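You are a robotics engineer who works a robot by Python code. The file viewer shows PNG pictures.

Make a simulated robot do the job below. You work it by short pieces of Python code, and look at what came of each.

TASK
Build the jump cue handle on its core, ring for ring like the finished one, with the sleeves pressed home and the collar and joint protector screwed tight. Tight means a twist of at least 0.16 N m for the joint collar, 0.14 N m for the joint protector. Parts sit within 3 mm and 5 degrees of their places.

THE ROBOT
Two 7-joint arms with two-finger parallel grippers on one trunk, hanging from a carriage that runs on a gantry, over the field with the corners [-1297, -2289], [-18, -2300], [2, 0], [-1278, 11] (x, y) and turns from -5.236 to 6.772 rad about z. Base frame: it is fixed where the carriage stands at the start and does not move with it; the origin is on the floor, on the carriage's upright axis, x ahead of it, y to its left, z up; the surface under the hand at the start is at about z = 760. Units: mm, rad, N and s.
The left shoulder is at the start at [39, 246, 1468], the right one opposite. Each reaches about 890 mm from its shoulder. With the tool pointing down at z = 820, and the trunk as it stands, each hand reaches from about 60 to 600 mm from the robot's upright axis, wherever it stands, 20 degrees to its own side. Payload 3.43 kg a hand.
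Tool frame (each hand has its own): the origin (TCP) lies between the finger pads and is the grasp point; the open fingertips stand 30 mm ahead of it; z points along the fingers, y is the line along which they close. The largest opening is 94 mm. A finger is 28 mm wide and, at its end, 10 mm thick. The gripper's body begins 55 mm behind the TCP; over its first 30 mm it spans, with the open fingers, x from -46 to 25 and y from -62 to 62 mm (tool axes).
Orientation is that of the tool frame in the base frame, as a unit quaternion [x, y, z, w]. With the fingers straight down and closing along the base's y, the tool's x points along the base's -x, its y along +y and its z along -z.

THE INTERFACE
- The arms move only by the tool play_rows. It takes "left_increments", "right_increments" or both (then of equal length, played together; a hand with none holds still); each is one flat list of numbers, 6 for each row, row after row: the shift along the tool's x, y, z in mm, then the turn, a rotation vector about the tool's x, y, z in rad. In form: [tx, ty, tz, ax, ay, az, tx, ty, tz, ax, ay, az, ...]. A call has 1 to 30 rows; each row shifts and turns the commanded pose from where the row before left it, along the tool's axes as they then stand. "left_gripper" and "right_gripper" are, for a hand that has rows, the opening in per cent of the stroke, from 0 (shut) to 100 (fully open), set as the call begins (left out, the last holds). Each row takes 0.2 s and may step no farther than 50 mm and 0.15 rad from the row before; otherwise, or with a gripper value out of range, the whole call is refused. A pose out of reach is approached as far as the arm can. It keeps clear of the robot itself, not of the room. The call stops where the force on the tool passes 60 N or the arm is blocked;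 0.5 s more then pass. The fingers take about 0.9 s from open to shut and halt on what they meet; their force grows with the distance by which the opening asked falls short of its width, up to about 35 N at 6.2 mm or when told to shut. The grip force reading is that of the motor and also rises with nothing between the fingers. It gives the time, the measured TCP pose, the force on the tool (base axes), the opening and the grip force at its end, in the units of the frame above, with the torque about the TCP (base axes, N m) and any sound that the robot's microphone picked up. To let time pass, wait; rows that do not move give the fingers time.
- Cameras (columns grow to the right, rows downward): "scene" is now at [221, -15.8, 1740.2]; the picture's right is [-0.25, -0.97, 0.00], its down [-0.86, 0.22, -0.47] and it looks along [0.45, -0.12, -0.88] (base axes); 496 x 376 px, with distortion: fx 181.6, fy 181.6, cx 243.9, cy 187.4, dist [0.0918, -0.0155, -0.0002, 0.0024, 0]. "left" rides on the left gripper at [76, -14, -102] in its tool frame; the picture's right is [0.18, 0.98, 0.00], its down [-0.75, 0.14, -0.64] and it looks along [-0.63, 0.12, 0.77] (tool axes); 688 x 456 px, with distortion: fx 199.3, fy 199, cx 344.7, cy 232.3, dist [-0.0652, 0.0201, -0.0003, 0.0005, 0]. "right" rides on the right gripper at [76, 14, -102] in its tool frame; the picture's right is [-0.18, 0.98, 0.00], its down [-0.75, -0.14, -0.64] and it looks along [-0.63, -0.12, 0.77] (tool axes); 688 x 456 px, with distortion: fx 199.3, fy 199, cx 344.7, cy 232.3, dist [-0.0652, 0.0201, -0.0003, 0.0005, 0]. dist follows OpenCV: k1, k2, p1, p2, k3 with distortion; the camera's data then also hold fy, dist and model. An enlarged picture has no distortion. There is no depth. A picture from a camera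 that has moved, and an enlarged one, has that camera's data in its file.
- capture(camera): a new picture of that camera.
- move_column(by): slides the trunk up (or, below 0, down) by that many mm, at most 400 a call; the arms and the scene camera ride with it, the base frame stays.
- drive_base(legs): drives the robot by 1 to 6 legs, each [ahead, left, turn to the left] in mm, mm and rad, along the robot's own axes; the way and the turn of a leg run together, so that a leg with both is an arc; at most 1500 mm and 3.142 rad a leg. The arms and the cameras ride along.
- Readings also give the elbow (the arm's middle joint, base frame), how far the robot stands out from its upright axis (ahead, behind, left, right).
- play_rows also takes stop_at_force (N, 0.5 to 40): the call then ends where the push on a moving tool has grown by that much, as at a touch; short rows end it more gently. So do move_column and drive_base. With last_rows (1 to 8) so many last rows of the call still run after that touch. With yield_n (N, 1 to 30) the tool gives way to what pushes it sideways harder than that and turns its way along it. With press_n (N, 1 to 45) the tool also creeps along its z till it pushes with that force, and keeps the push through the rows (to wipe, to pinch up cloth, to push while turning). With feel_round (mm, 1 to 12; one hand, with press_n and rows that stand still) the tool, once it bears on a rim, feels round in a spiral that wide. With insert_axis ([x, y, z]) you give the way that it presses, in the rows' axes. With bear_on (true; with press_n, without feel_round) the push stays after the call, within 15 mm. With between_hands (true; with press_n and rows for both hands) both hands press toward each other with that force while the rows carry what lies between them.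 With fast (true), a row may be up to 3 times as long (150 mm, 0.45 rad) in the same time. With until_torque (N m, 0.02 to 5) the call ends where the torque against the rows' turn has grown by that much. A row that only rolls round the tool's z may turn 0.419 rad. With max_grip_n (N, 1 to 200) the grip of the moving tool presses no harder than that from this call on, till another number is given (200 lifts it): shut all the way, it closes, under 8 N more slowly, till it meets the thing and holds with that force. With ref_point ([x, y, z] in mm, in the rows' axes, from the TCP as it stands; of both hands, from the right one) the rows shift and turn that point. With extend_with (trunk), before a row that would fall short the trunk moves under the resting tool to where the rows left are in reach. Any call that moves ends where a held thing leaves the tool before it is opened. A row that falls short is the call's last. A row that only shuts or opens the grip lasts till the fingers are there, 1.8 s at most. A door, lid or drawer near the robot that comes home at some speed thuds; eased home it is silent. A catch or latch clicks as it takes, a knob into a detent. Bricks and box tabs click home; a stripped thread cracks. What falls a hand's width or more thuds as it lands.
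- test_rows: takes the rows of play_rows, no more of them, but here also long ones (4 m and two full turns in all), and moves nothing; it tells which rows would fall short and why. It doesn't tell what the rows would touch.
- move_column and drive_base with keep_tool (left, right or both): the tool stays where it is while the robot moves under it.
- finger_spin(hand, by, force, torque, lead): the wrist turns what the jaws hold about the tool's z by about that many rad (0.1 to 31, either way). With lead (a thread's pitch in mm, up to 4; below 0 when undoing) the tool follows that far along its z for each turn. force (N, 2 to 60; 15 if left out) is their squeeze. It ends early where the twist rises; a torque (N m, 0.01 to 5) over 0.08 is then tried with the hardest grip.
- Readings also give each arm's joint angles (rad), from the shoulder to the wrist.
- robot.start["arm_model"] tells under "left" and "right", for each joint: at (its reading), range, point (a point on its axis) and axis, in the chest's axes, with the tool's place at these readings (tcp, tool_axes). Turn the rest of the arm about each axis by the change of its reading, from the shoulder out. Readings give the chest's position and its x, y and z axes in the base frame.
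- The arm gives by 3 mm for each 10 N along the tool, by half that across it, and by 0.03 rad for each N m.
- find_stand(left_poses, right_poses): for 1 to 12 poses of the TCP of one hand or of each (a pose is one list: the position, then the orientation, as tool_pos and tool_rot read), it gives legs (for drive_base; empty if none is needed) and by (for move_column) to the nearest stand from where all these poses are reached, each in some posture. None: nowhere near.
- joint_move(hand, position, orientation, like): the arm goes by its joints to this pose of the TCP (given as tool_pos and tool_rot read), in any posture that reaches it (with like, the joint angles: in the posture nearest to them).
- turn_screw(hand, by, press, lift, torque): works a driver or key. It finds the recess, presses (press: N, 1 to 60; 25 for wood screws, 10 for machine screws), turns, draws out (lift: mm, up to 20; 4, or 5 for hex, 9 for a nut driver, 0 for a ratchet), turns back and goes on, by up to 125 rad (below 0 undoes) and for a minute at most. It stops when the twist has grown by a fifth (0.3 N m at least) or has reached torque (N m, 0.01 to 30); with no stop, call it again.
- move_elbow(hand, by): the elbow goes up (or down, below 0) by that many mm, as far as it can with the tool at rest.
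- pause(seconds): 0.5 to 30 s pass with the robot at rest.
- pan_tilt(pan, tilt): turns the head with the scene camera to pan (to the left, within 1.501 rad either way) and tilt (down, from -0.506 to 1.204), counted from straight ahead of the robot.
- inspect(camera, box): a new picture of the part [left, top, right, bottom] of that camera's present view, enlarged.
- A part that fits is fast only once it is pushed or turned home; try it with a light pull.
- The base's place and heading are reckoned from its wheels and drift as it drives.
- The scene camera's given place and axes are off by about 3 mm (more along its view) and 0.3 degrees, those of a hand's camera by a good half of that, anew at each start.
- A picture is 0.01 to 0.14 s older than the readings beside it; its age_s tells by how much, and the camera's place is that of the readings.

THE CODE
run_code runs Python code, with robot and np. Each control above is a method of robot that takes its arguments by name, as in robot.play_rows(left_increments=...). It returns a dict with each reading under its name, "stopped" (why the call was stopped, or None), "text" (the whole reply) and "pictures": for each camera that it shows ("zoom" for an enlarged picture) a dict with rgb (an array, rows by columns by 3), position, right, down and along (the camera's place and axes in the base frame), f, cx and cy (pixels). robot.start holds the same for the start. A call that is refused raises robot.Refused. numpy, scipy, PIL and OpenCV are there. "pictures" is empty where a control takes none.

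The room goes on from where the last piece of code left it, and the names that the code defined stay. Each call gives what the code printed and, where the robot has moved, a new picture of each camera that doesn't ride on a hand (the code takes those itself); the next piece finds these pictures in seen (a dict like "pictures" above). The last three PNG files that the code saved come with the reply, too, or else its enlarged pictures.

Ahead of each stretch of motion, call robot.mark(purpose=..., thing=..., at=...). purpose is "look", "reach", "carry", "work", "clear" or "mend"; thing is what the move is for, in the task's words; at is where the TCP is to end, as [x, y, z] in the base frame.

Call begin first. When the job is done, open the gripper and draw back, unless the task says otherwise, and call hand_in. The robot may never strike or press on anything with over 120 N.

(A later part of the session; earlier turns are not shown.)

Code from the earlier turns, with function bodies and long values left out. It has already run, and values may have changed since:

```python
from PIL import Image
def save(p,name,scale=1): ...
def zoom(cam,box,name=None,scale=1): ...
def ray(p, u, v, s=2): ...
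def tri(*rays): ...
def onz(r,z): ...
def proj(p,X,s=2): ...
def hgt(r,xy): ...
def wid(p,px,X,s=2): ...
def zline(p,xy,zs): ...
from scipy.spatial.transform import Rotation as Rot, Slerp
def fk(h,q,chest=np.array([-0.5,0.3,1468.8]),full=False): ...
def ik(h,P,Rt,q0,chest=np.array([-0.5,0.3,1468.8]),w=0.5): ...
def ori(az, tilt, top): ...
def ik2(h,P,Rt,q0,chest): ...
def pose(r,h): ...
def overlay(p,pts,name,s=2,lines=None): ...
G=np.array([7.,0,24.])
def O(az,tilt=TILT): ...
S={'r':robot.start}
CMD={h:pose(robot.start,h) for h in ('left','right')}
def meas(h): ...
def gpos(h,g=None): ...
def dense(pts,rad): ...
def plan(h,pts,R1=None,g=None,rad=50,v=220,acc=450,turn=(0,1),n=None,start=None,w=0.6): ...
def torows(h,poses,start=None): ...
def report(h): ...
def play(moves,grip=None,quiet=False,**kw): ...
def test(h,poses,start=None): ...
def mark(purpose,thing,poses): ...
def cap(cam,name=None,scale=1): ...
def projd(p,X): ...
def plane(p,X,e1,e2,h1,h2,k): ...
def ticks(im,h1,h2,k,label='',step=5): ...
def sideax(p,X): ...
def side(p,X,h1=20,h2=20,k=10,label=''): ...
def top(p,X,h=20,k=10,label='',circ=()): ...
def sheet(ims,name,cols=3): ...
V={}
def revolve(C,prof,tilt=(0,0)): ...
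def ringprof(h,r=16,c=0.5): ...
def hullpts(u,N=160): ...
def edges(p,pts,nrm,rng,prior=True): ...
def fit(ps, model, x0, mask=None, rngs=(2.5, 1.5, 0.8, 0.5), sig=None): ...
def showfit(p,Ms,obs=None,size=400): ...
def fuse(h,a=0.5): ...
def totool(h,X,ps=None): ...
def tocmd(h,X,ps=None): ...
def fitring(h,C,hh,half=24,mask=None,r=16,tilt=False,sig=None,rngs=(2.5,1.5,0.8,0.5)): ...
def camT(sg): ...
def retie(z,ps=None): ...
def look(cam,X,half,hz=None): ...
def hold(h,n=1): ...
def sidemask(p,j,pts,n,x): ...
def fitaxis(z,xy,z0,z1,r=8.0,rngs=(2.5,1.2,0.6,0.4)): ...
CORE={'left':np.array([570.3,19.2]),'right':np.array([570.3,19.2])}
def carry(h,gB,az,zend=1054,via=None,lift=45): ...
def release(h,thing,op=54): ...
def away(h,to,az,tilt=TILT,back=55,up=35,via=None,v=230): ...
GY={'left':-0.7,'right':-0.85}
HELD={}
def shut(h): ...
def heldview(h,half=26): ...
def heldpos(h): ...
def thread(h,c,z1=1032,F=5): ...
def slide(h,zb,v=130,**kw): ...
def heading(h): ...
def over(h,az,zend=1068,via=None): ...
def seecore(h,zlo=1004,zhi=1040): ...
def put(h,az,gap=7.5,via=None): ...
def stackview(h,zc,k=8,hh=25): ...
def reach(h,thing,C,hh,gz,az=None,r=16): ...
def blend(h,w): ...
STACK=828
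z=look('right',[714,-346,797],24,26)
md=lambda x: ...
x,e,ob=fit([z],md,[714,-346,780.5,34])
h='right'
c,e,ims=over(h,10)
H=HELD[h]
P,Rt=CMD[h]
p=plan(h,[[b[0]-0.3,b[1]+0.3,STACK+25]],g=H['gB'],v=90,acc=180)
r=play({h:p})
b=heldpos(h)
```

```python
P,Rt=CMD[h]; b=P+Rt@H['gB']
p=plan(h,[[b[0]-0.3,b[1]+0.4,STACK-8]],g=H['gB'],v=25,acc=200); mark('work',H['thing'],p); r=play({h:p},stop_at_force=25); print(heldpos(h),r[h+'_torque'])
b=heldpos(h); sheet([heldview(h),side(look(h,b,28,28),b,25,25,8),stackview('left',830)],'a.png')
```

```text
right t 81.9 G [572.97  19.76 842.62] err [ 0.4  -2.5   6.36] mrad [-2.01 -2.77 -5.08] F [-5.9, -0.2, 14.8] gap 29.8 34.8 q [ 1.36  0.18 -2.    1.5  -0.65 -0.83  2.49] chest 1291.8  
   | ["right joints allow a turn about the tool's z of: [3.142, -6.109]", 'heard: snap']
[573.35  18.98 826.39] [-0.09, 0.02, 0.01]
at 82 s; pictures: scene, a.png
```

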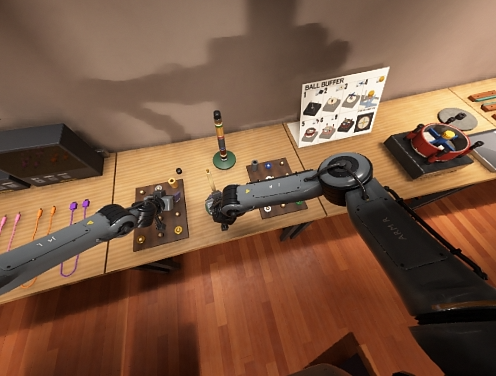

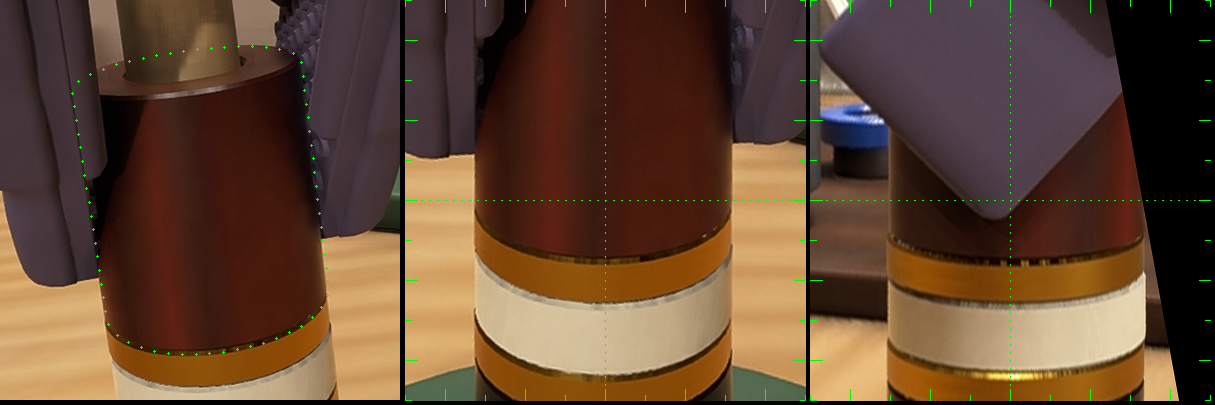

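```python
release('right','redwood sleeve'); report('right'); fuse('right'); STACK=862
p=away('right',[704,-272,835],2,via=[[610,-265,850]],up=20); mark('reach','blue ring',p); play({'right':p})
im0=stackview('left',845)
ims=reach('left','silver ring',[639,205,781],5,2.5)
if np.abs(HELD['left']['off']).max()<2.5:
    shut('left'); ims.append(heldview('left'))
sheet([im0]+ims,'a.png',4)
```

```text
right t 83.5 G [573.07  19.86 843.12] err [ 0.5  -2.4   6.86] mrad [-2.01 -2.77 -5.08] F [-0.3, 0.5, 0.3] gap 50.6 0.0 q [ 1.36  0.18 -2.    1.5  -0.65 -0.84  2.49] chest 1291.5  
   | ["right joints allow a turn about the tool's z of: [3.142, -6.109]"]
right t 86.6 G [ 704.13 -275.42  832.32] err [ 0.24 -3.41 -2.63] mrad [-2.12  5.05  3.  ] F [-0.5, -0.8, -0.4] gap 50.6 0.0 q [ 1.37  0.6  -2.09  1.21 -0.3  -0.38  2.1 ] chest 1301.6  
   | ["right joints allow a turn about the tool's z of: [3.665, -5.411]"]
seen [638.32 205.11 780.63] 0.031
left t 87.9 G [638.37 203.71 783.33] err [ 0.35 -2.15  0.65] mrad [-3.86  5.14  1.49] F [-0.3, -0.3, -0.2] gap 50.6 0.1 q [ 1.27  0.62 -2.12  1.34 -0.1  -0.36  1.85] chest 1301.6  
   | ["left joints allow a turn about the tool's z of: [5.061, -3.316]"]
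at grasp [639.81 204.01 781.02] 0.069 ring minus grip point [1.65 0.96 0.19] tool [ 5.93  0.73 24.72]
gap 30.6 34.8 F [0.8, 0.0, 0.5] None
at 89 s; pictures: scene, a.png
```

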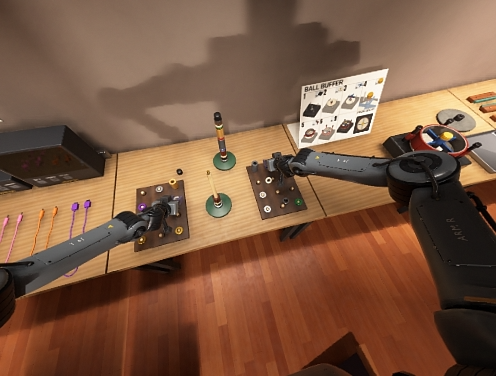

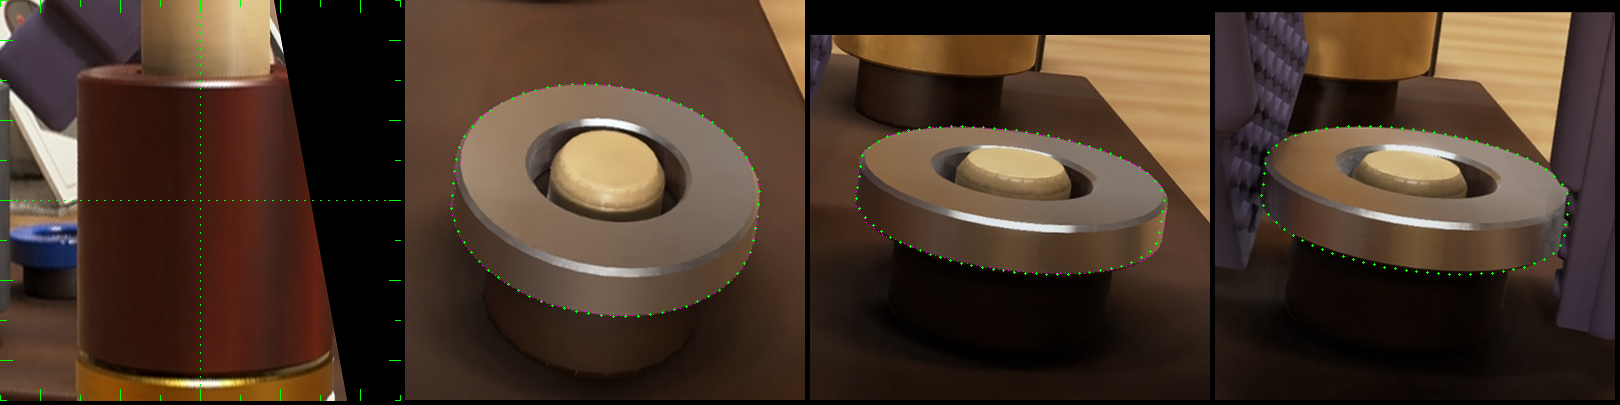

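```python
blend('left',0.7)
def slide(h,zb,v=130,**kw):
    H=HELD[h]; P,Rt=CMD[h]; b=P+Rt@H['gB']; F=np.array(S['r'][h+'_force'])[:2]
    d=np.clip(F*0.15,-0.6,0.6)+(0.6*heading(h)*(1032-zb)/200 if h=='left' else 0)
    p=plan(h,[[b[0]+d[0],b[1]+d[1],zb]],g=H['gB'],v=v,acc=220); mark('carry',H['thing'],p); r=play({h:p},**kw); print('bottom',heldpos(h),r[h+'_torque']); return r
put('left',-22,6.5)
assert np.linalg.norm(S['r']['left_force'])<7
release('left','silver ring'); fuse('left'); STACK=867
p=away('left',[706,283,835],-14,via=[[560,200,865]],up=12); mark('reach','silver ring',p); play({'left':p})
save(look('scene',[570,19,840],40,45),'b.png',1)
```

```text
left t 92.1 G [ 568.64   20.64 1072.49] err [-0.27 -0.41  2.18] mrad [-3.18 -0.06  1.95] F [0.0, -0.7, 0.5] gap 30.6 35.2 q [ 1.8   0.46 -1.85  1.92 -0.94 -0.51  2.55] chest 1300.2  
   | ["left joints allow a turn about the tool's z of: [5.934, -0.524]"]
bottom [ 568.74   19.84 1070.19] core [567.87  20.69] 0.049
correct by [-0.5   0.71]
left t 94.2 G [ 568.66   22.91 1033.57] err [0.27 1.43 0.28] mrad [-6.45 -5.53 -0.4 ] F [3.8, -3.2, 1.1] gap 30.6 34.7 q [ 1.75  0.46 -1.91  1.9  -0.85 -0.57  2.5 ] chest 1297.6  
   | ["left joints allow a turn about the tool's z of: [5.934, -0.698]"]
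bottom [ 568.77   22.1  1031.28] [-0.04, -0.09, 0.01]
left t 96.5 G [568.88  21.77 869.5 ] err [-0.46  0.79 -1.31] mrad [ 2.04 -2.63 -3.64] F [0.2, -1.0, 0.1] gap 30.6 35.7 q [ 1.48  0.37 -2.12  1.68 -0.43 -0.69  2.22] chest 1297.7  
   | ["left joints allow a turn about the tool's z of: [5.585, -3.142]"]
bottom [568.98  20.98 867.2 ] [-0.02, 0.01, -0.01]
left t 100.2 G [706.93 284.   833.54] err [ 1.01  1.08 -1.43] mrad [ 0.52  2.9  -7.91] F [0.2, -0.1, 0.0] gap 50.9 0.0 q [ 1.35  0.65 -2.08  1.16 -0.2  -0.16  1.87] chest 1301.9  
   | ["left joints allow a turn about the tool's z of: [5.236, -4.014]"]
at 100 s; pictures: scene, a.png, b.png
```

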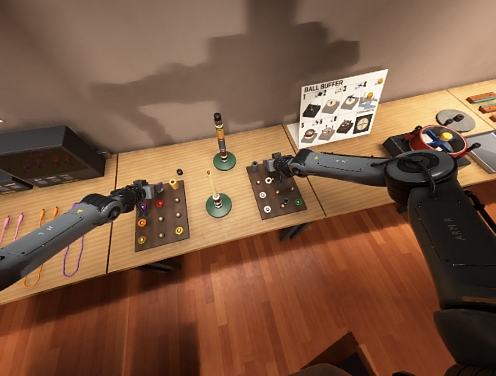

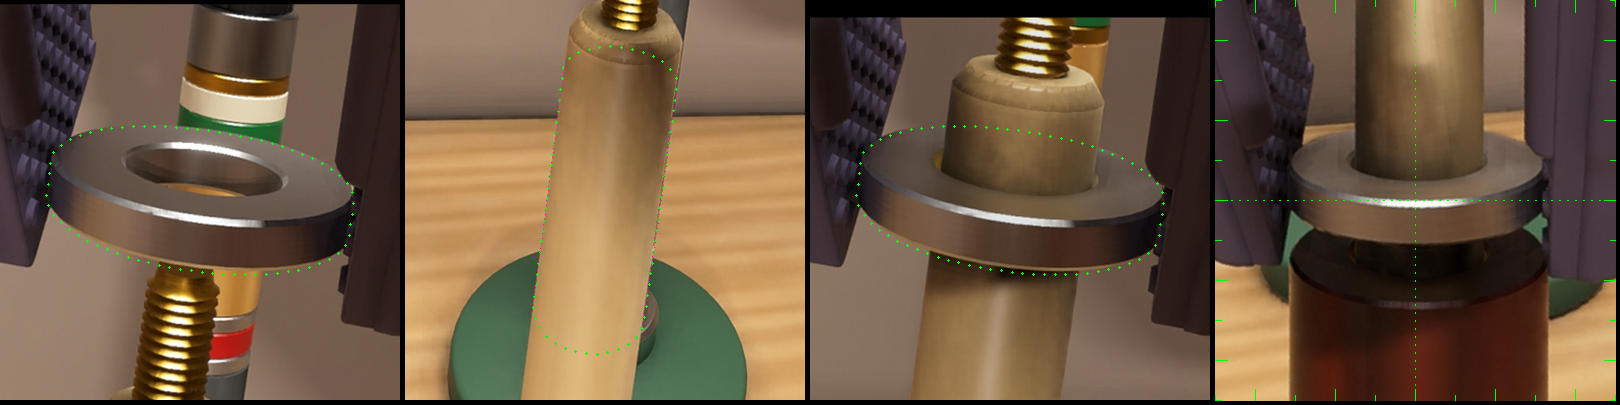

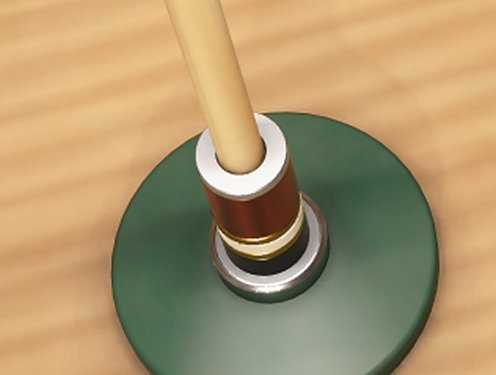

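```python
BIAS={'left':np.array([1.0,-0.7]),'right':np.array([0.2,0.2])}
def put(h,az,gap=7.5,via=None):
    c,e,ims=over(h,az,via=via); sheet(ims,'a.png')
    assert e<0.07 and np.linalg.norm(c-heldpos(h)[:2])<6
    r=thread(h,c+BIAS[h],F=7); ims.append(heldview(h)); sheet(ims,'a.png')
    assert not r['stopped'] and np.linalg.norm(r[h+'_force'])<7
    r=slide(h,STACK+gap); b=heldpos(h); ims.append(side(look(h,b,28,28),b,25,25,8)); sheet(ims,'a.png',4)
def slide(h,zb,v=130,**kw):
    H=HELD[h]; P,Rt=CMD[h]; b=P+Rt@H['gB']; F=np.array(S['r'][h+'_force'])[:2]
    d=np.clip(F*0.15,-0.6,0.6)
    p=plan(h,[[b[0]+d[0],b[1]+d[1],zb]],g=H['gB'],v=v,acc=220); mark('carry',H['thing'],p); r=play({h:p},**kw); print('bottom',heldpos(h),r[h+'_torque']); return r
def take(h,thing,C,hh,gz,w,az=None):
    ims=reach(h,thing,C,hh,gz,az); sheet(ims,'c.png',4)
    assert np.abs(HELD[h]['off']).max()<2.8
    shut(h); blend(h,w); ims.append(heldview(h)); sheet(ims,'c.png',4)
    assert 28.5<S['r'][h+'_finger_gap']<32
take('right','blue ring',[714,-273,779.5],8,4,0.3)
put('right',22,5.5,via=[[660,-215,920]])
```

```text
seen [ 714.13 -271.19  780.05] 0.033
right t 101.5 G [ 715.43 -270.22  786.32] err [ 1.64 -0.7   0.46] mrad [-2.11  5.05  4.45] F [0.6, 0.4, 0.5] gap 50.6 0.0 q [ 1.26  0.49 -2.1   1.   -0.22 -0.31  2.09] chest 1302.0  
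   | ["right joints allow a turn about the tool's z of: [3.84, -5.411]"]
at grasp [ 714.59 -271.17  781.2 ] 0.021 ring minus grip point [-0.87 -0.09 -1.11] tool [ 8.4  -0.91 24.23]
gap 29.9 34.9 F [-0.9, -0.7, 0.6] None
right t 106.1 G [ 572.35   19.36 1074.07] err [ 0.1  -1.79  0.96] mrad [-0.61 -0.05 -3.74] F [-0.6, -0.1, 0.8] gap 29.9 34.9 q [ 1.8   0.34 -1.85  1.83 -0.96 -0.51  2.6 ] chest 1304.1  
   | ["right joints allow a turn about the tool's z of: [0.524, -5.934]"]
bottom [ 572.12   18.35 1068.95] core [573.08  19.63] 0.026
correct by [1.16 1.48]
right t 108.1 G [ 574.09   21.53 1035.4 ] err [ 0.59 -0.29 -1.27] mrad [ 1.29 -2.36  0.89] F [-0.5, -3.0, -0.7] gap 29.9 35.1 q [ 1.74  0.32 -1.9   1.8  -0.88 -0.56  2.56] chest 1305.7  
   | ["right joints allow a turn about the tool's z of: [3.84, -5.934]"]
bottom [ 573.87   20.52 1030.28] [-0.05, 0.0, -0.02]
right t 110.3 G [574.19  21.63 876.2 ] err [ 0.77  0.26 -1.45] mrad [ 1.29 -2.36  0.89] F [0.0, -3.0, 1.3] gap 29.9 34.5 q [ 1.48  0.23 -2.12  1.58 -0.48 -0.68  2.33] chest 1307.4  
   | ["right joints allow a turn about the tool's z of: [3.142, -5.76]"]
bottom [573.97  20.62 871.08] [-0.04, 0.02, -0.02]
at 110 s; pictures: scene, c.png, a.png
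```

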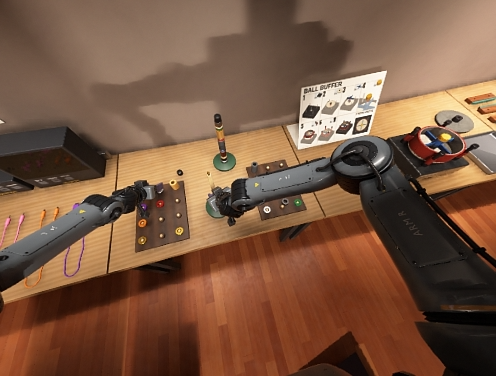

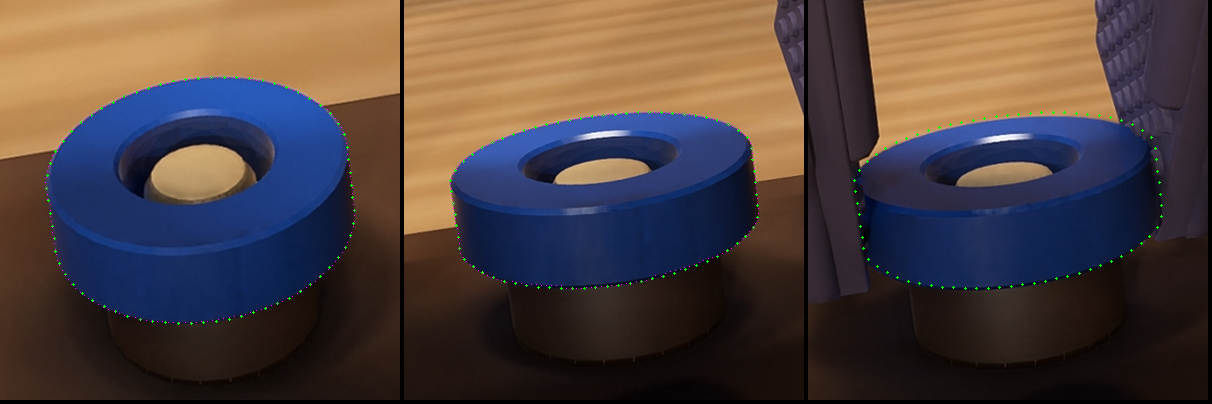

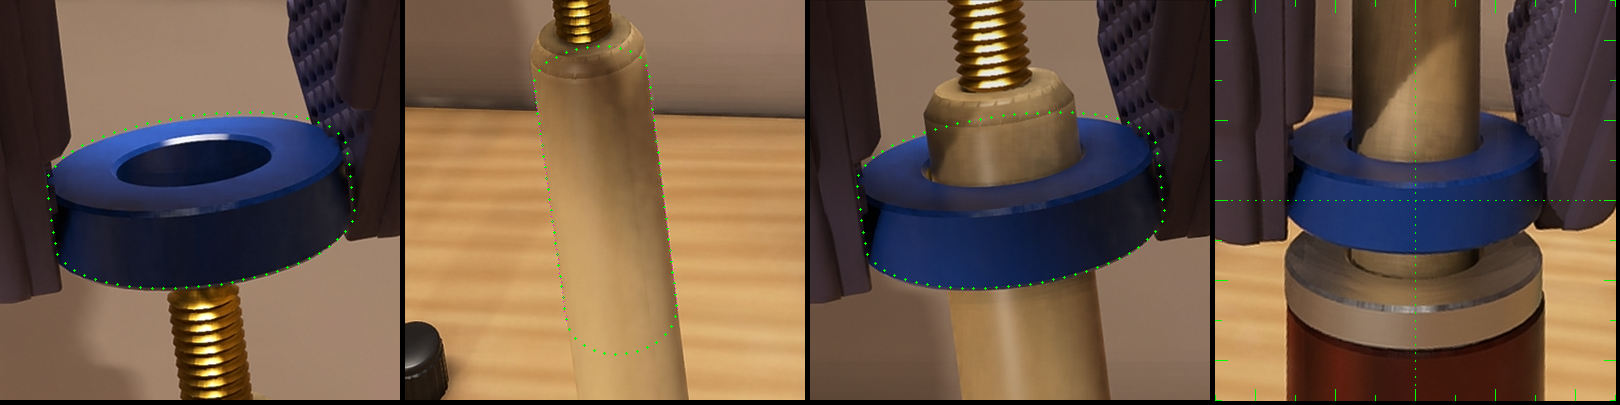

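```python
release('right','blue ring'); fuse('right'); STACK=875
p=away('right',[686,-199,862],6,via=[[560,-150,880]],up=8); mark('reach','grey sleeve',p); play({'right':p})
take('left','silver ring',[714,280.5,780],5,2.5,0.6)
put('left',-22,7,via=[[665,225,920]])
```

```text
right t 113.8 G [ 685.84 -199.13  861.96] err [-0.11 -0.22 -0.03] mrad [2.33 1.88 3.81] F [-0.8, 0.4, 0.5] gap 50.8 0.1 q [ 1.42  0.55 -2.08  1.35 -0.36 -0.47  2.14] chest 1308.5  
   | ["right joints allow a turn about the tool's z of: [3.316, -5.411]"]
seen [713.46 278.56 781.67] 0.045
left t 115.3 G [711.97 279.17 784.55] err [-1.27  0.01  0.22] mrad [-0.68  1.91  0.86] F [-0.4, 0.2, -0.5] gap 50.9 0.1 q [ 1.21  0.54 -2.05  0.94 -0.13 -0.11  1.85] chest 1308.5  
   | ["left joints allow a turn about the tool's z of: [5.236, -5.934]"]
at grasp [715.25 278.66 780.62] 0.073 ring minus grip point [ 3.44  0.17 -1.44] tool [ 5.56  0.3  27.3 ]
Traceback (most recent call last):
  File "code43", line 3, in <module>
    take('left','silver ring',[714,280.5,780],5,2.5,0.6)
    ~~~~^^^^^^^^^^^^^^^^^^^^^^^^^^^^^^^^^^^^^^^^^^^^^^^^
  File "code42", line 14, in take
    assert np.abs(HELD[h]['off']).max()<2.8
           ^^^^^^^^^^^^^^^^^^^^^^^^^^^^^^^^
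AssertionError
at 115 s; pictures: scene, a.png, c.png
```

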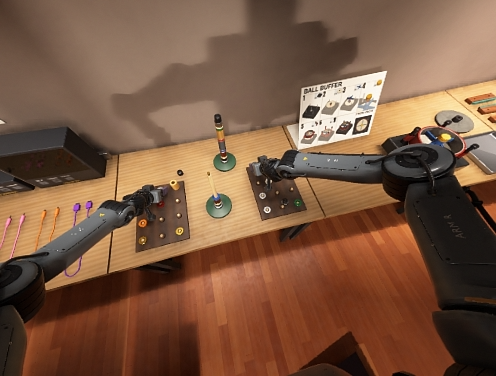

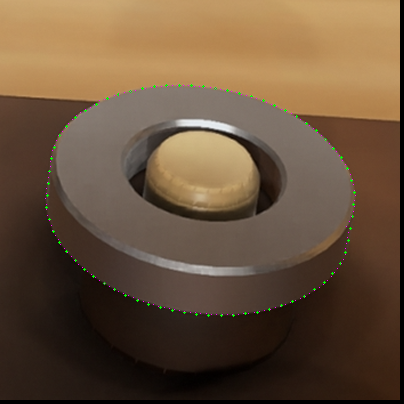

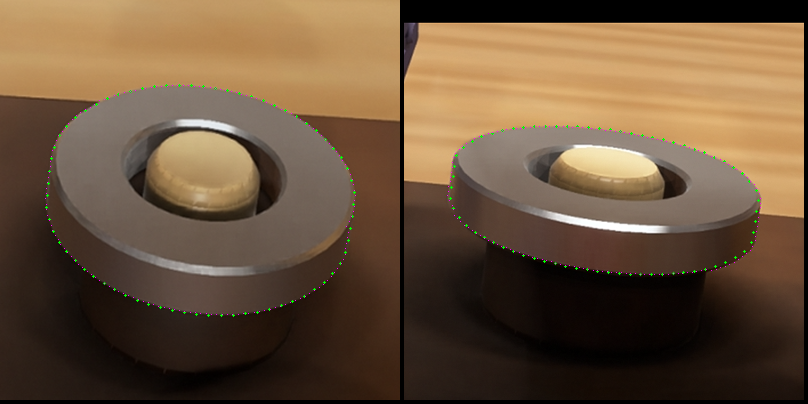

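```python
z=HELD['left']['z']
md=lambda x:[revolve(x[:3],ringprof(x[3],16,x[4]))]
print(fit([z],md,[715,278.7,780.6,5,0.5])[:2])
md=lambda x:[revolve(x[:3],ringprof(5,16,0.5),x[3:5])]
x,e,ob=fit([z],md,[715,278.7,780.6,0,0]); print(x[:3],x[3:]*1000,e)
for key,C in (('3brassA',[489,205,781]),('3brassB',[489,356,781]),('2brassD',[563,-346,780])):
    md=lambda x:[revolve(x[:3],ringprof(x[3],16,x[4]))]
    print(key,fit([V[key]],md,C+[5,0.5])[:2])
```

```text
(array([712.87, 278.98, 781.76,   4.35,   0.16]), 0.02569071349341078)
[712.89 278.98 781.39] [ 5.88 13.91] 0.02070569960141102
3brassA (array([488.96, 204.92, 781.49,   4.24,   0.04]), 0.02184163525498537)
3brassB (array([490.16, 355.56, 781.73,   4.49,   0.27]), 0.025025864048159444)
2brassD (array([ 563.17, -345.9 ,  780.11,    4.96,    0.48]), 0.019593820425383164)
at 115 s; pictures: none, as the robot has not moved
```

```python
def fitring(h,C,hh,half=24,r=16,**kw):
    z=look(h,np.array(C)+[0,0,hh/2],half,hh/2+8)
    md=lambda x:[revolve(x[:3]+np.array([0,0,hh-x[3]]),ringprof(x[3],r))]
    x,e,ob=fit([z],md,list(C)+[hh],sig=[50,50,50,2.0],rngs=(3,1.5,0.8,0.5))
    return x[:3],e,showfit(z,md(x),ob),z
h='left'; x2,e,im,z=fitring(h,[713,279,781.4],5); P,Rt=meas(h); g=G+[0,GY[h],0]
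gc=totool(h,x2+[0,0,2.5]); off=Rt@(gc-g); print(x2,e,gc,off)
gB=totool(h,x2); gB[1]=GY[h]; HELD[h].update(gB=gB,off=off)
assert np.abs(off).max()<2.5
shut(h); sheet([im,heldview(h)],'c.png')
BIAS['left']=np.array([0.7,-0.5])
put('left',-22,7,via=[[665,225,920]])
```

```text
[712.59 279.04 781.32] 0.025881235920454857 [ 7.04  0.03 24.97] [ 0.79  0.55 -0.74]
gap 30.6 34.6 F [1.3, 0.0, -0.2] None
left t 119.7 G [ 568.67   20.12 1071.11] err [-0.04 -1.   -0.16] mrad [-2.1  -2.17 -1.57] F [0.1, 0.0, 0.9] gap 30.6 34.9 q [ 1.78  0.46 -1.85  1.91 -0.93 -0.53  2.53] chest 1308.3  
   | ["left joints allow a turn about the tool's z of: [5.934, -0.524]"]
bottom [ 569.     19.23 1067.87] core [568.3   20.21] 0.037
correct by [-0.01  0.48]
left t 121.7 G [ 568.91   22.18 1035.89] err [0.32 1.08 0.59] mrad [-1.8   0.96 -3.47] F [-0.5, 0.6, -0.5] gap 30.6 35.2 q [ 1.71  0.46 -1.88  1.89 -0.85 -0.59  2.47] chest 1308.3  
   | ["left joints allow a turn about the tool's z of: [5.76, -1.222]"]
bottom [ 569.24   21.28 1032.65] [0.02, 0.01, 0.0]
left t 123.8 G [568.73  20.93 885.08] err [ 0.2  -0.31 -0.15] mrad [-0.69  0.74 -0.92] F [0.7, 0.8, 0.1] gap 30.6 34.9 q [ 1.46  0.39 -2.09  1.69 -0.43 -0.7   2.2 ] chest 1310.2  
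   | ["left joints allow a turn about the tool's z of: [5.585, -3.142]"]
bottom [569.06  20.04 881.85] [0.02, 0.02, 0.02]
at 124 s; pictures: scene, c.png, a.png
```

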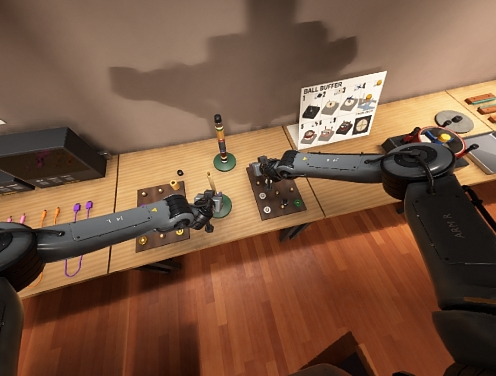

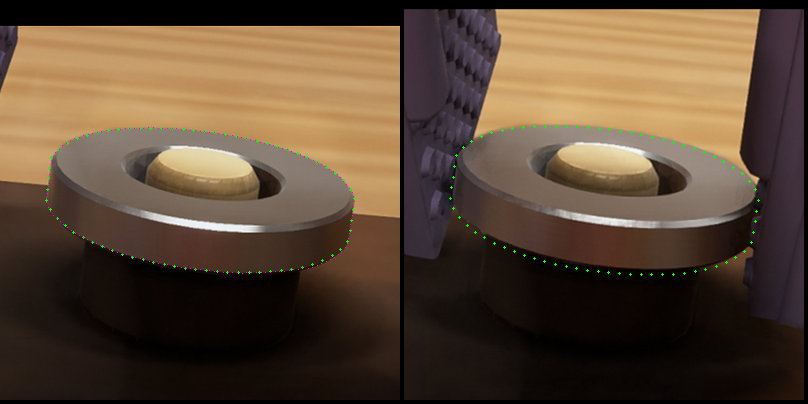

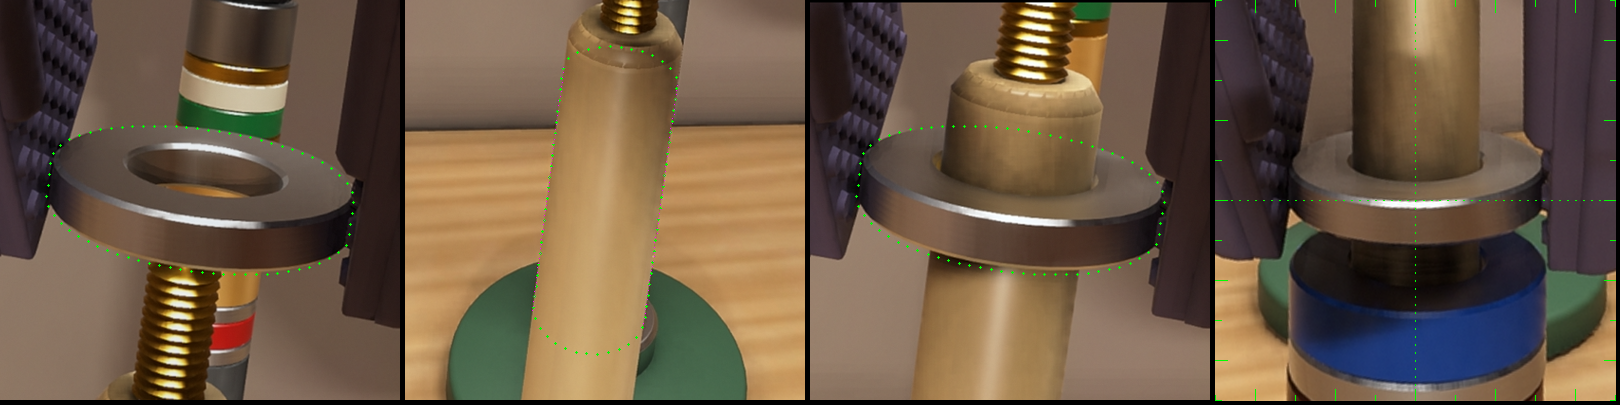

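```python
release('left','silver ring'); fuse('left'); STACK=880
p=away('left',[632,283,833],-18,via=[[545,190,875]],up=8); mark('reach','red ring',p); play({'left':p})
sheet([stackview('left',850,6,50)],'b.png')
z=look('right',[714,-196,809],24,36)
md=lambda x:[revolve(x[:3],ringprof(x[3],16))]
x,e,ob=fit([z],md,[714.3,-196,780.5,58]); print(x,e)
sheet([showfit(z,md(x),ob,500)],'a.png')
```

```text
left t 127.5 G [630.56 283.33 831.44] err [-1.4   0.22 -1.53] mrad [ 7.08  0.77 -4.75] F [0.7, 0.2, -0.3] gap 50.7 0.0 q [ 1.39  0.83 -2.15  1.48 -0.12 -0.28  1.78] chest 1302.4  
   | ["left joints allow a turn about the tool's z of: [5.061, -3.316]"]
[ 714.01 -197.1   779.38   58.13] 0.020900620182468993
at 127 s; pictures: scene, b.png, a.png
```

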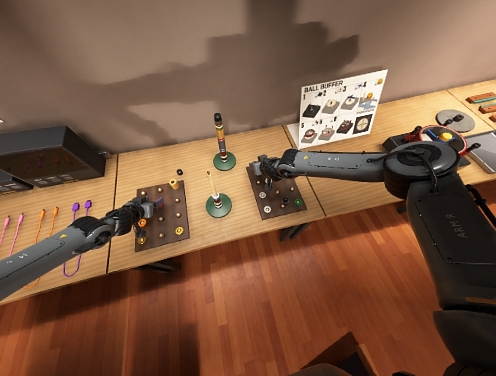

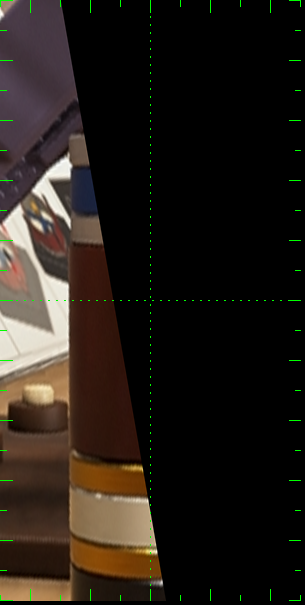

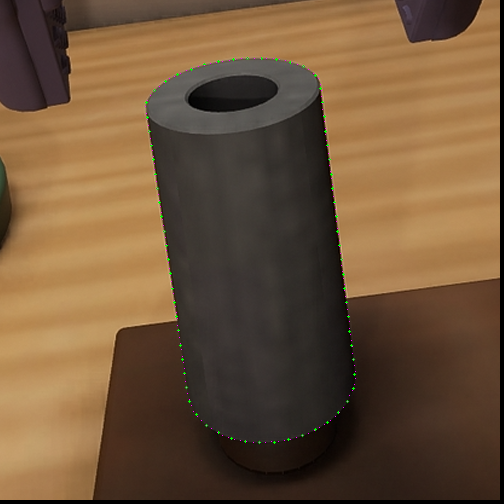

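```python
h='right'
take(h,'grey sleeve',x[:3],58,32,0.0)
c,e,ims=over(h,22); sheet(ims,'a.png')
assert e<0.07 and np.linalg.norm(c-heldpos(h)[:2])<6
r=thread(h,c+np.array([0.2,0.0]),z1=1015,F=9); ims.append(heldview(h)); sheet(ims,'a.png')
```

```text
seen [ 714.   -197.1   779.53] 0.021
right t 128.9 G [ 715.24 -195.13  812.66] err [1.15 1.17 1.05] mrad [2.33 1.88 0.55] F [0.4, 0.6, 0.4] gap 50.8 0.0 q [ 1.31  0.42 -2.08  1.08 -0.29 -0.36  2.1 ] chest 1302.4  
   | ["right joints allow a turn about the tool's z of: [3.491, -5.411]"]
at grasp [ 714.91 -195.51  780.14] 0.036 ring minus grip point [-0.42  0.46 -0.51] tool [ 7.62 -0.35 24.12]
gap 29.6 34.9 F [0.6, -0.3, 4.6] None
right t 133.2 G [ 573.53   24.8  1099.03] err [ 1.55  3.91 -1.44] mrad [-5.86  1.57 -7.94] F [-0.3, 0.2, 0.0] gap 29.6 35.3 q [ 1.85  0.32 -1.82  1.82 -1.01 -0.45  2.64] chest 1302.3  
   | ["right joints allow a turn about the tool's z of: [0.524, -6.109]"]
bottom [ 573.49   23.7  1066.52] core [573.91  20.18] 0.017
correct by [ 0.62 -3.52]
right t 135.1 G [ 573.33   18.9  1080.43] err [0. 0. 0.] mrad [0. 0. 0.] F [-0.4, 0.6, 0.4] gap 29.6 35.2 q [ 1.81  0.33 -1.84  1.82 -0.98 -0.49  2.62] chest 1302.2 STOP stopped in row 7 (right hand): the force on the tool changed by as much as was asked; the commanded pose now lies on the row's line, as far along as the tool got
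   | ["right joints allow a turn about the tool's z of: [0.524, -5.934]", "stopped in row 7 (right hand): the force on the tool changed by as much as was asked; the commanded pose now lies on the row's line, as far along as the tool got"]
bottom [ 573.29   17.8  1047.92] [0.01, 0.02, 0.0]
at 135 s; pictures: scene, c.png, a.png
```

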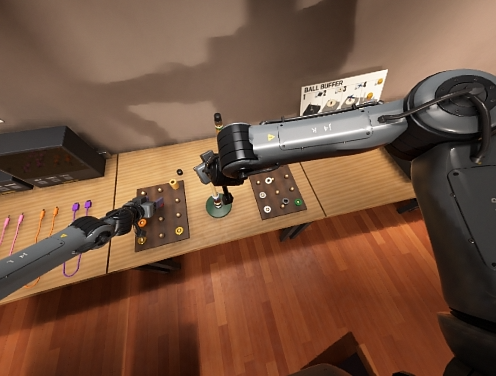

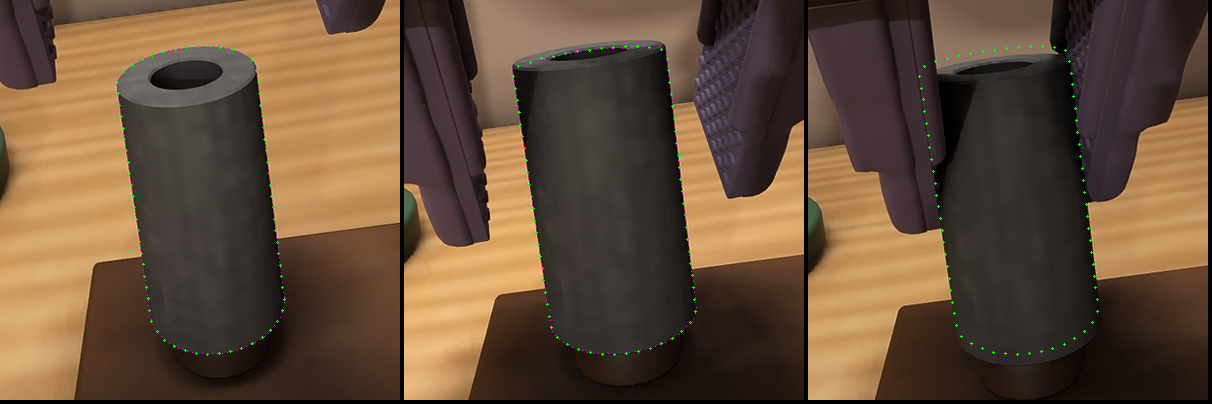

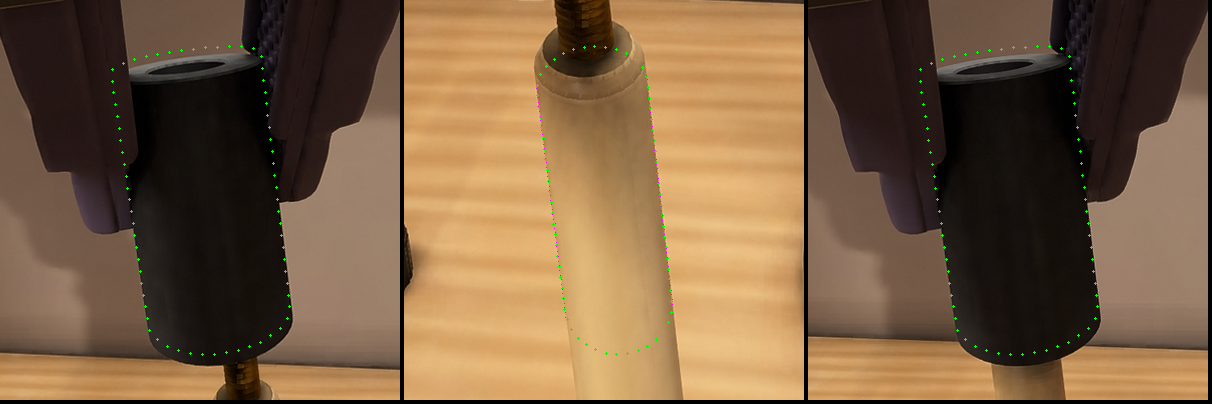

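```python
def fitheld(h,free=(0.3,3,3,0.08),show=500):
    H=HELD[h]; P,Rt=meas(h); b=P+Rt@H['gB']; hh=H['hh']; r_=H.get('r',16)
    z=look(h,b+[0,0,hh/2],22,hh/2+6); gz=(P+Rt@G)[2]
    md=lambda x:[revolve(x[:3],ringprof(hh,r_),x[3:5])]
    def mask(p,j,pts,n,x):
        d=proj(p,np.array([b,b+[0,0,1]]),1); up=(d[1]-d[0]); k=np.linalg.norm(up); up/=k
        hz=(pts-d[0])@up/k; lat=(pts-d[0])@np.array([up[1],-up[0]])/k
        return (hz<gz-b[2]-13)|((n@up>0.9)&(np.abs(lat)<9))
    x,e,ob=fit([z],md,list(b)+[0,0],mask=mask,sig=[3,3,5,.08,.08],rngs=(3.5,2,1,0.5))
    return x,e,showfit(z,md(x),ob,show),z
x,e,im,z=fitheld(h); print(x[:3],x[3:]*1000,e,heldpos(h))
c,e2,ims=seecore(h,990,1025)
zl=look(h,[573,19,1046],22,16)
sheet([im,side(zl,[573,19,1046],25,25,10)],'a.png'); cap('left','b.png')
```

```text
[ 573.37   18.49 1044.78] [29.32 34.71] 0.10363300879900789 [ 573.29   17.8  1047.92]
bottom [ 573.29   17.8  1047.92] core [573.23  19.3 ] 0.022
at 135 s; pictures: a.png, b.png
```

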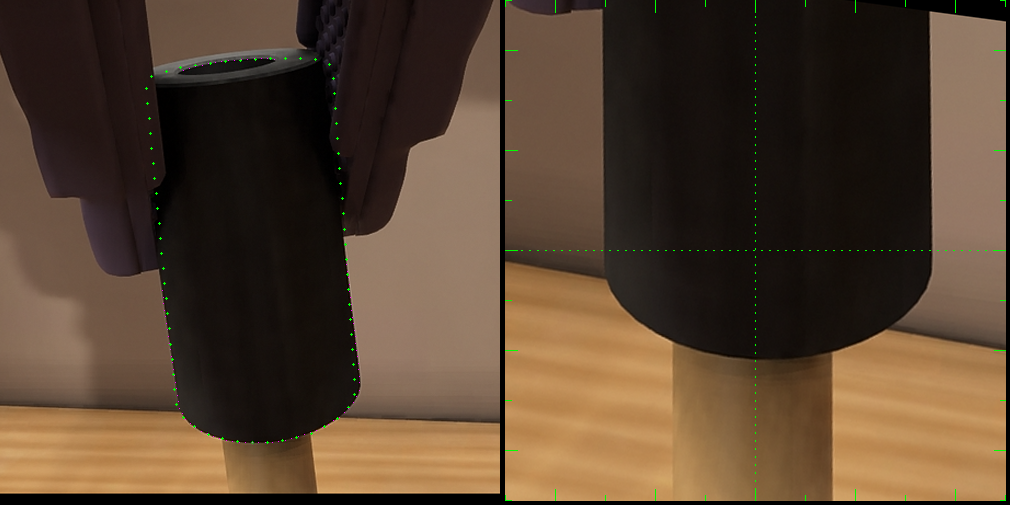

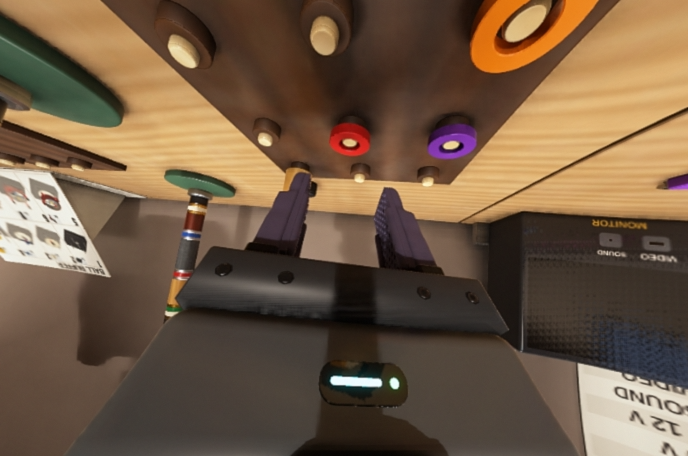

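```python
H=HELD[h]; P,Rt=meas(h); b=P+Rt@H['gB']; hh=58; gz=(P+Rt@G)[2]; d=np.r_[heading(h),0]; ax=np.cross([0,0,1],d)
md=lambda x:[revolve(x[:3],ringprof(hh,16),x[3:5])]
def mask(p,j,pts,n,x):
    dd=proj(p,np.array([b,b+[0,0,1]]),1); up=(dd[1]-dd[0]); k=np.linalg.norm(up); up/=k
    hz=(pts-dd[0])@up/k; lat=(pts-dd[0])@np.array([up[1],-up[0]])/k
    return (hz<gz-b[2]-13)|((n@up>0.9)&(np.abs(lat)<9))
ims=[]
for t in (0.03,0.06,0.09,0.12):
    x0=list(b-d*32*t+[0,0,-0.5])+list((ax*t)[:2])
    x,e,ob=fit([z],md,x0,mask=mask,sig=[5,5,5,.2,.2],rngs=(0.9,0.6,0.4,0.3)); print(t,x[:3],x[3:]*1000,e); ims.append(showfit(z,md(x),ob,400))
sheet(ims,'a.png',4)
zs=look('scene',[573,19,1050],40,50); save(zs,'b.png',2)
Image.fromarray(np.clip(z['rgb'][::-1,::-1]**0.6*9.2,0,255).astype(np.uint8)).resize((1376,904),Image.BICUBIC).save('c.png')
```

```text
0.03 [ 570.05   16.94 1047.02] [-19.81  38.99] 0.046993267047856946
0.06 [ 569.88   16.87 1047.13] [-20.54  47.95] 0.09339166991391237
0.09 [ 569.92   16.85 1047.39] [-29.84  77.25] 0.09697915143730987
0.12 [ 573.04   17.32 1045.  ] [-37.1   32.33] 0.04277632330523446
at 135 s; pictures: a.png, b.png, c.png
```

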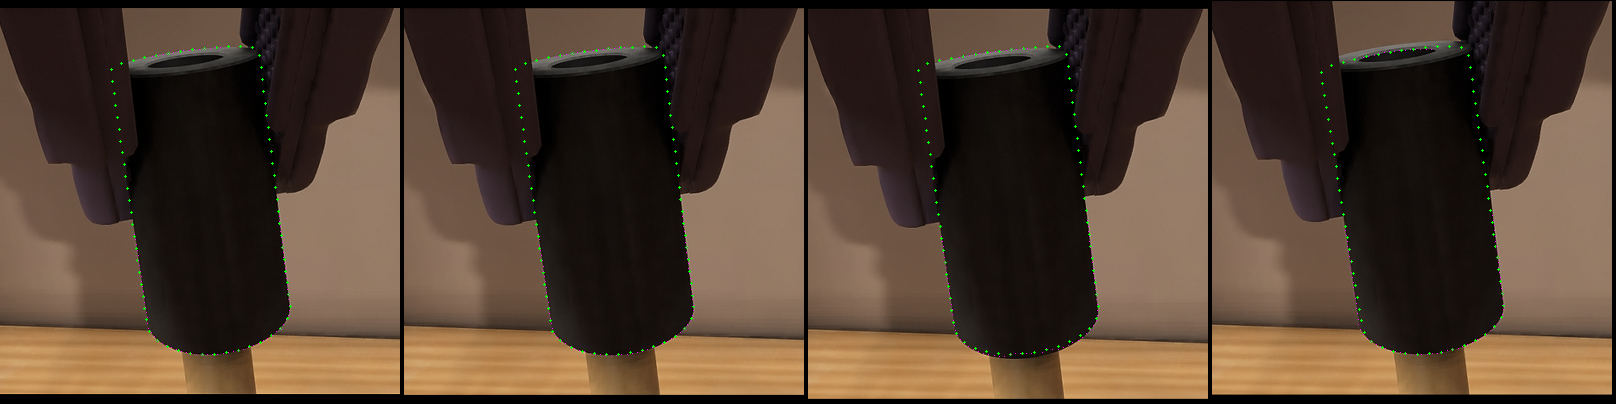

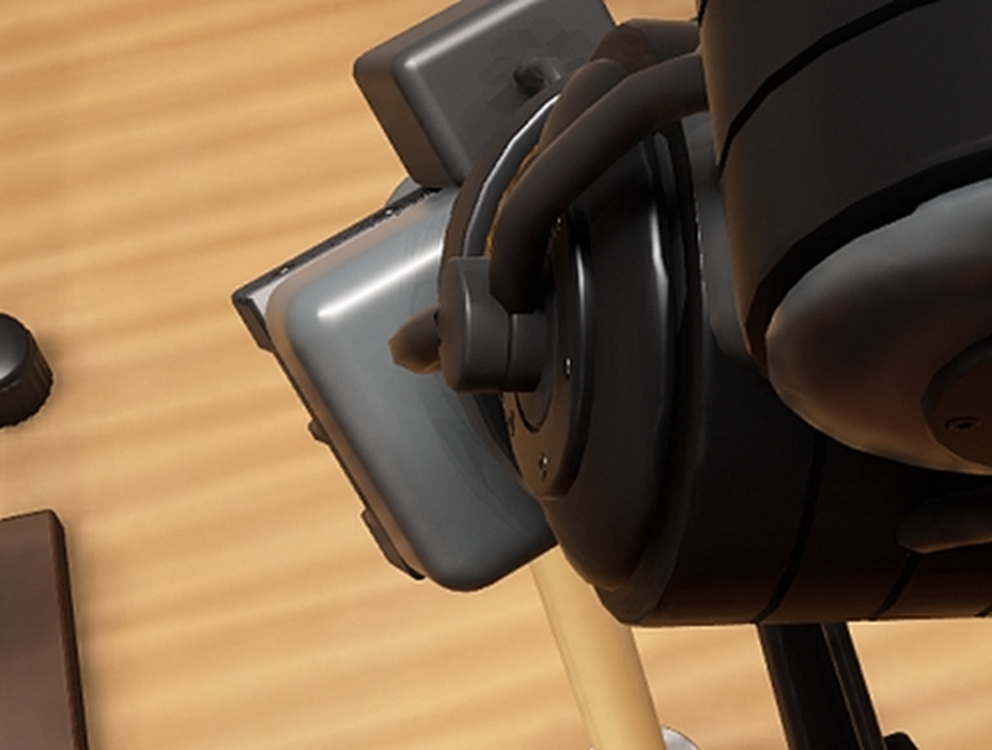

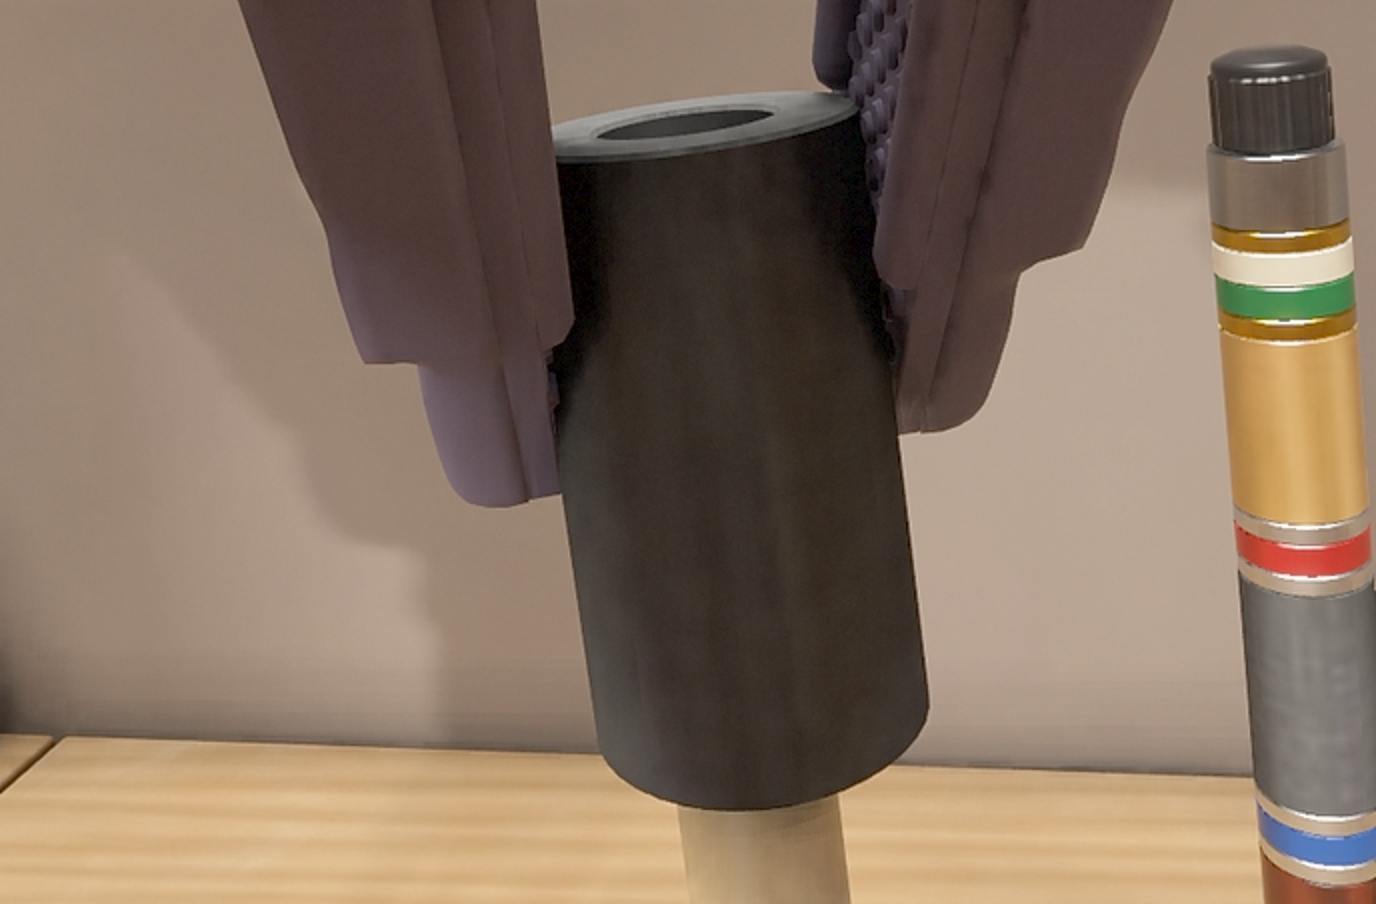

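```python
xb=np.array([570.05,16.94,1047.02]); tl=np.array([-0.0198,0.039,0])
P,Rt=meas(h); H['gB']=totool(h,xb); H['axis']=Rt.T@Rot.from_rotvec(tl).apply([0,0,1])
R1=Rot.from_rotvec(-tl).as_matrix()@CMD[h][1]
c=np.array([573.1,19.2])
p1=plan(h,[tocmd(h,np.r_[c,1049])],R1,g=H['gB'],v=25,acc=150,n=3,w=0.1)
p2=plan(h,[tocmd(h,np.r_[c,1010])],R1,g=H['gB'],v=25,acc=150,start=p1[-1])
mark('mend','grey sleeve',p2); r=play({h:p1+p2},stop_at_force=9); print(heldpos(h),r[h+'_torque'])
sheet([heldview(h)],'a.png')
```

```text
right t 138.0 G [ 574.47   21.99 1043.49] err [-0.48  1.44 -0.01] mrad [1.41 4.84 2.  ] F [-0.6, 0.9, 0.3] gap 29.6 35.0 q [ 1.74  0.33 -1.89  1.82 -0.87 -0.6   2.56] chest 1305.8  
   | ["right joints allow a turn about the tool's z of: [3.665, -5.934]"]
[ 572.34   20.74 1009.95] [0.03, 0.05, 0.02]
at 138 s; pictures: scene, a.png
```

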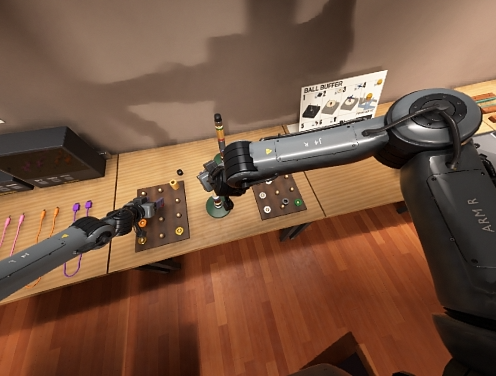

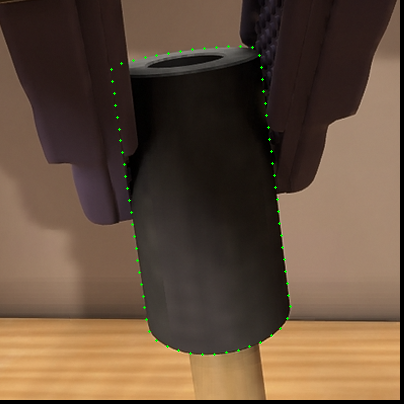

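```python
def presshome(h):
    H=HELD[h]; r=slide(h,STACK+14,v=100); assert not r['stopped']
    P,Rt=CMD[h]; b=P+Rt@H['gB']; d=np.clip(np.array(r[h+'_force'])[:2]*0.15,-0.6,0.6)-0.5*heading(h)
    p=plan(h,[[b[0]+d[0],b[1]+d[1],STACK-8]],g=H['gB'],v=25,acc=200); mark('work',H['thing'],p); r=play({h:p},stop_at_force=25); print(heldpos(h),r[h+'_torque'])
    b=heldpos(h); sheet([heldview(h),side(look(h,b,28,28),b,25,25,8)],'a.png')
presshome(h)
```

```text
right t 139.8 G [575.71  20.3  929.61] err [ 0.81 -0.39  2.09] mrad [1.   2.89 3.67] F [1.2, 2.8, 1.1] gap 29.6 35.3 q [ 1.56  0.29 -2.05  1.7  -0.58 -0.71  2.38] chest 1304.4  
   | ["right joints allow a turn about the tool's z of: [3.142, -5.76]"]
bottom [573.65  19.03 896.07] [-0.02, 0.13, -0.02]
right t 141.1 G [575.85  21.64 914.44] err [0.99 0.67 8.79] mrad [ 4.53 -7.41  0.01] F [-3.9, -1.1, 20.3] gap 29.6 34.2 q [ 1.52  0.28 -2.07  1.67 -0.52 -0.73  2.34] chest 1304.8  
   | ["right joints allow a turn about the tool's z of: [3.142, -5.76]", 'heard: snap']
[574.13  20.49 880.88] [-0.07, 0.05, -0.05]
at 141 s; pictures: scene, a.png
```

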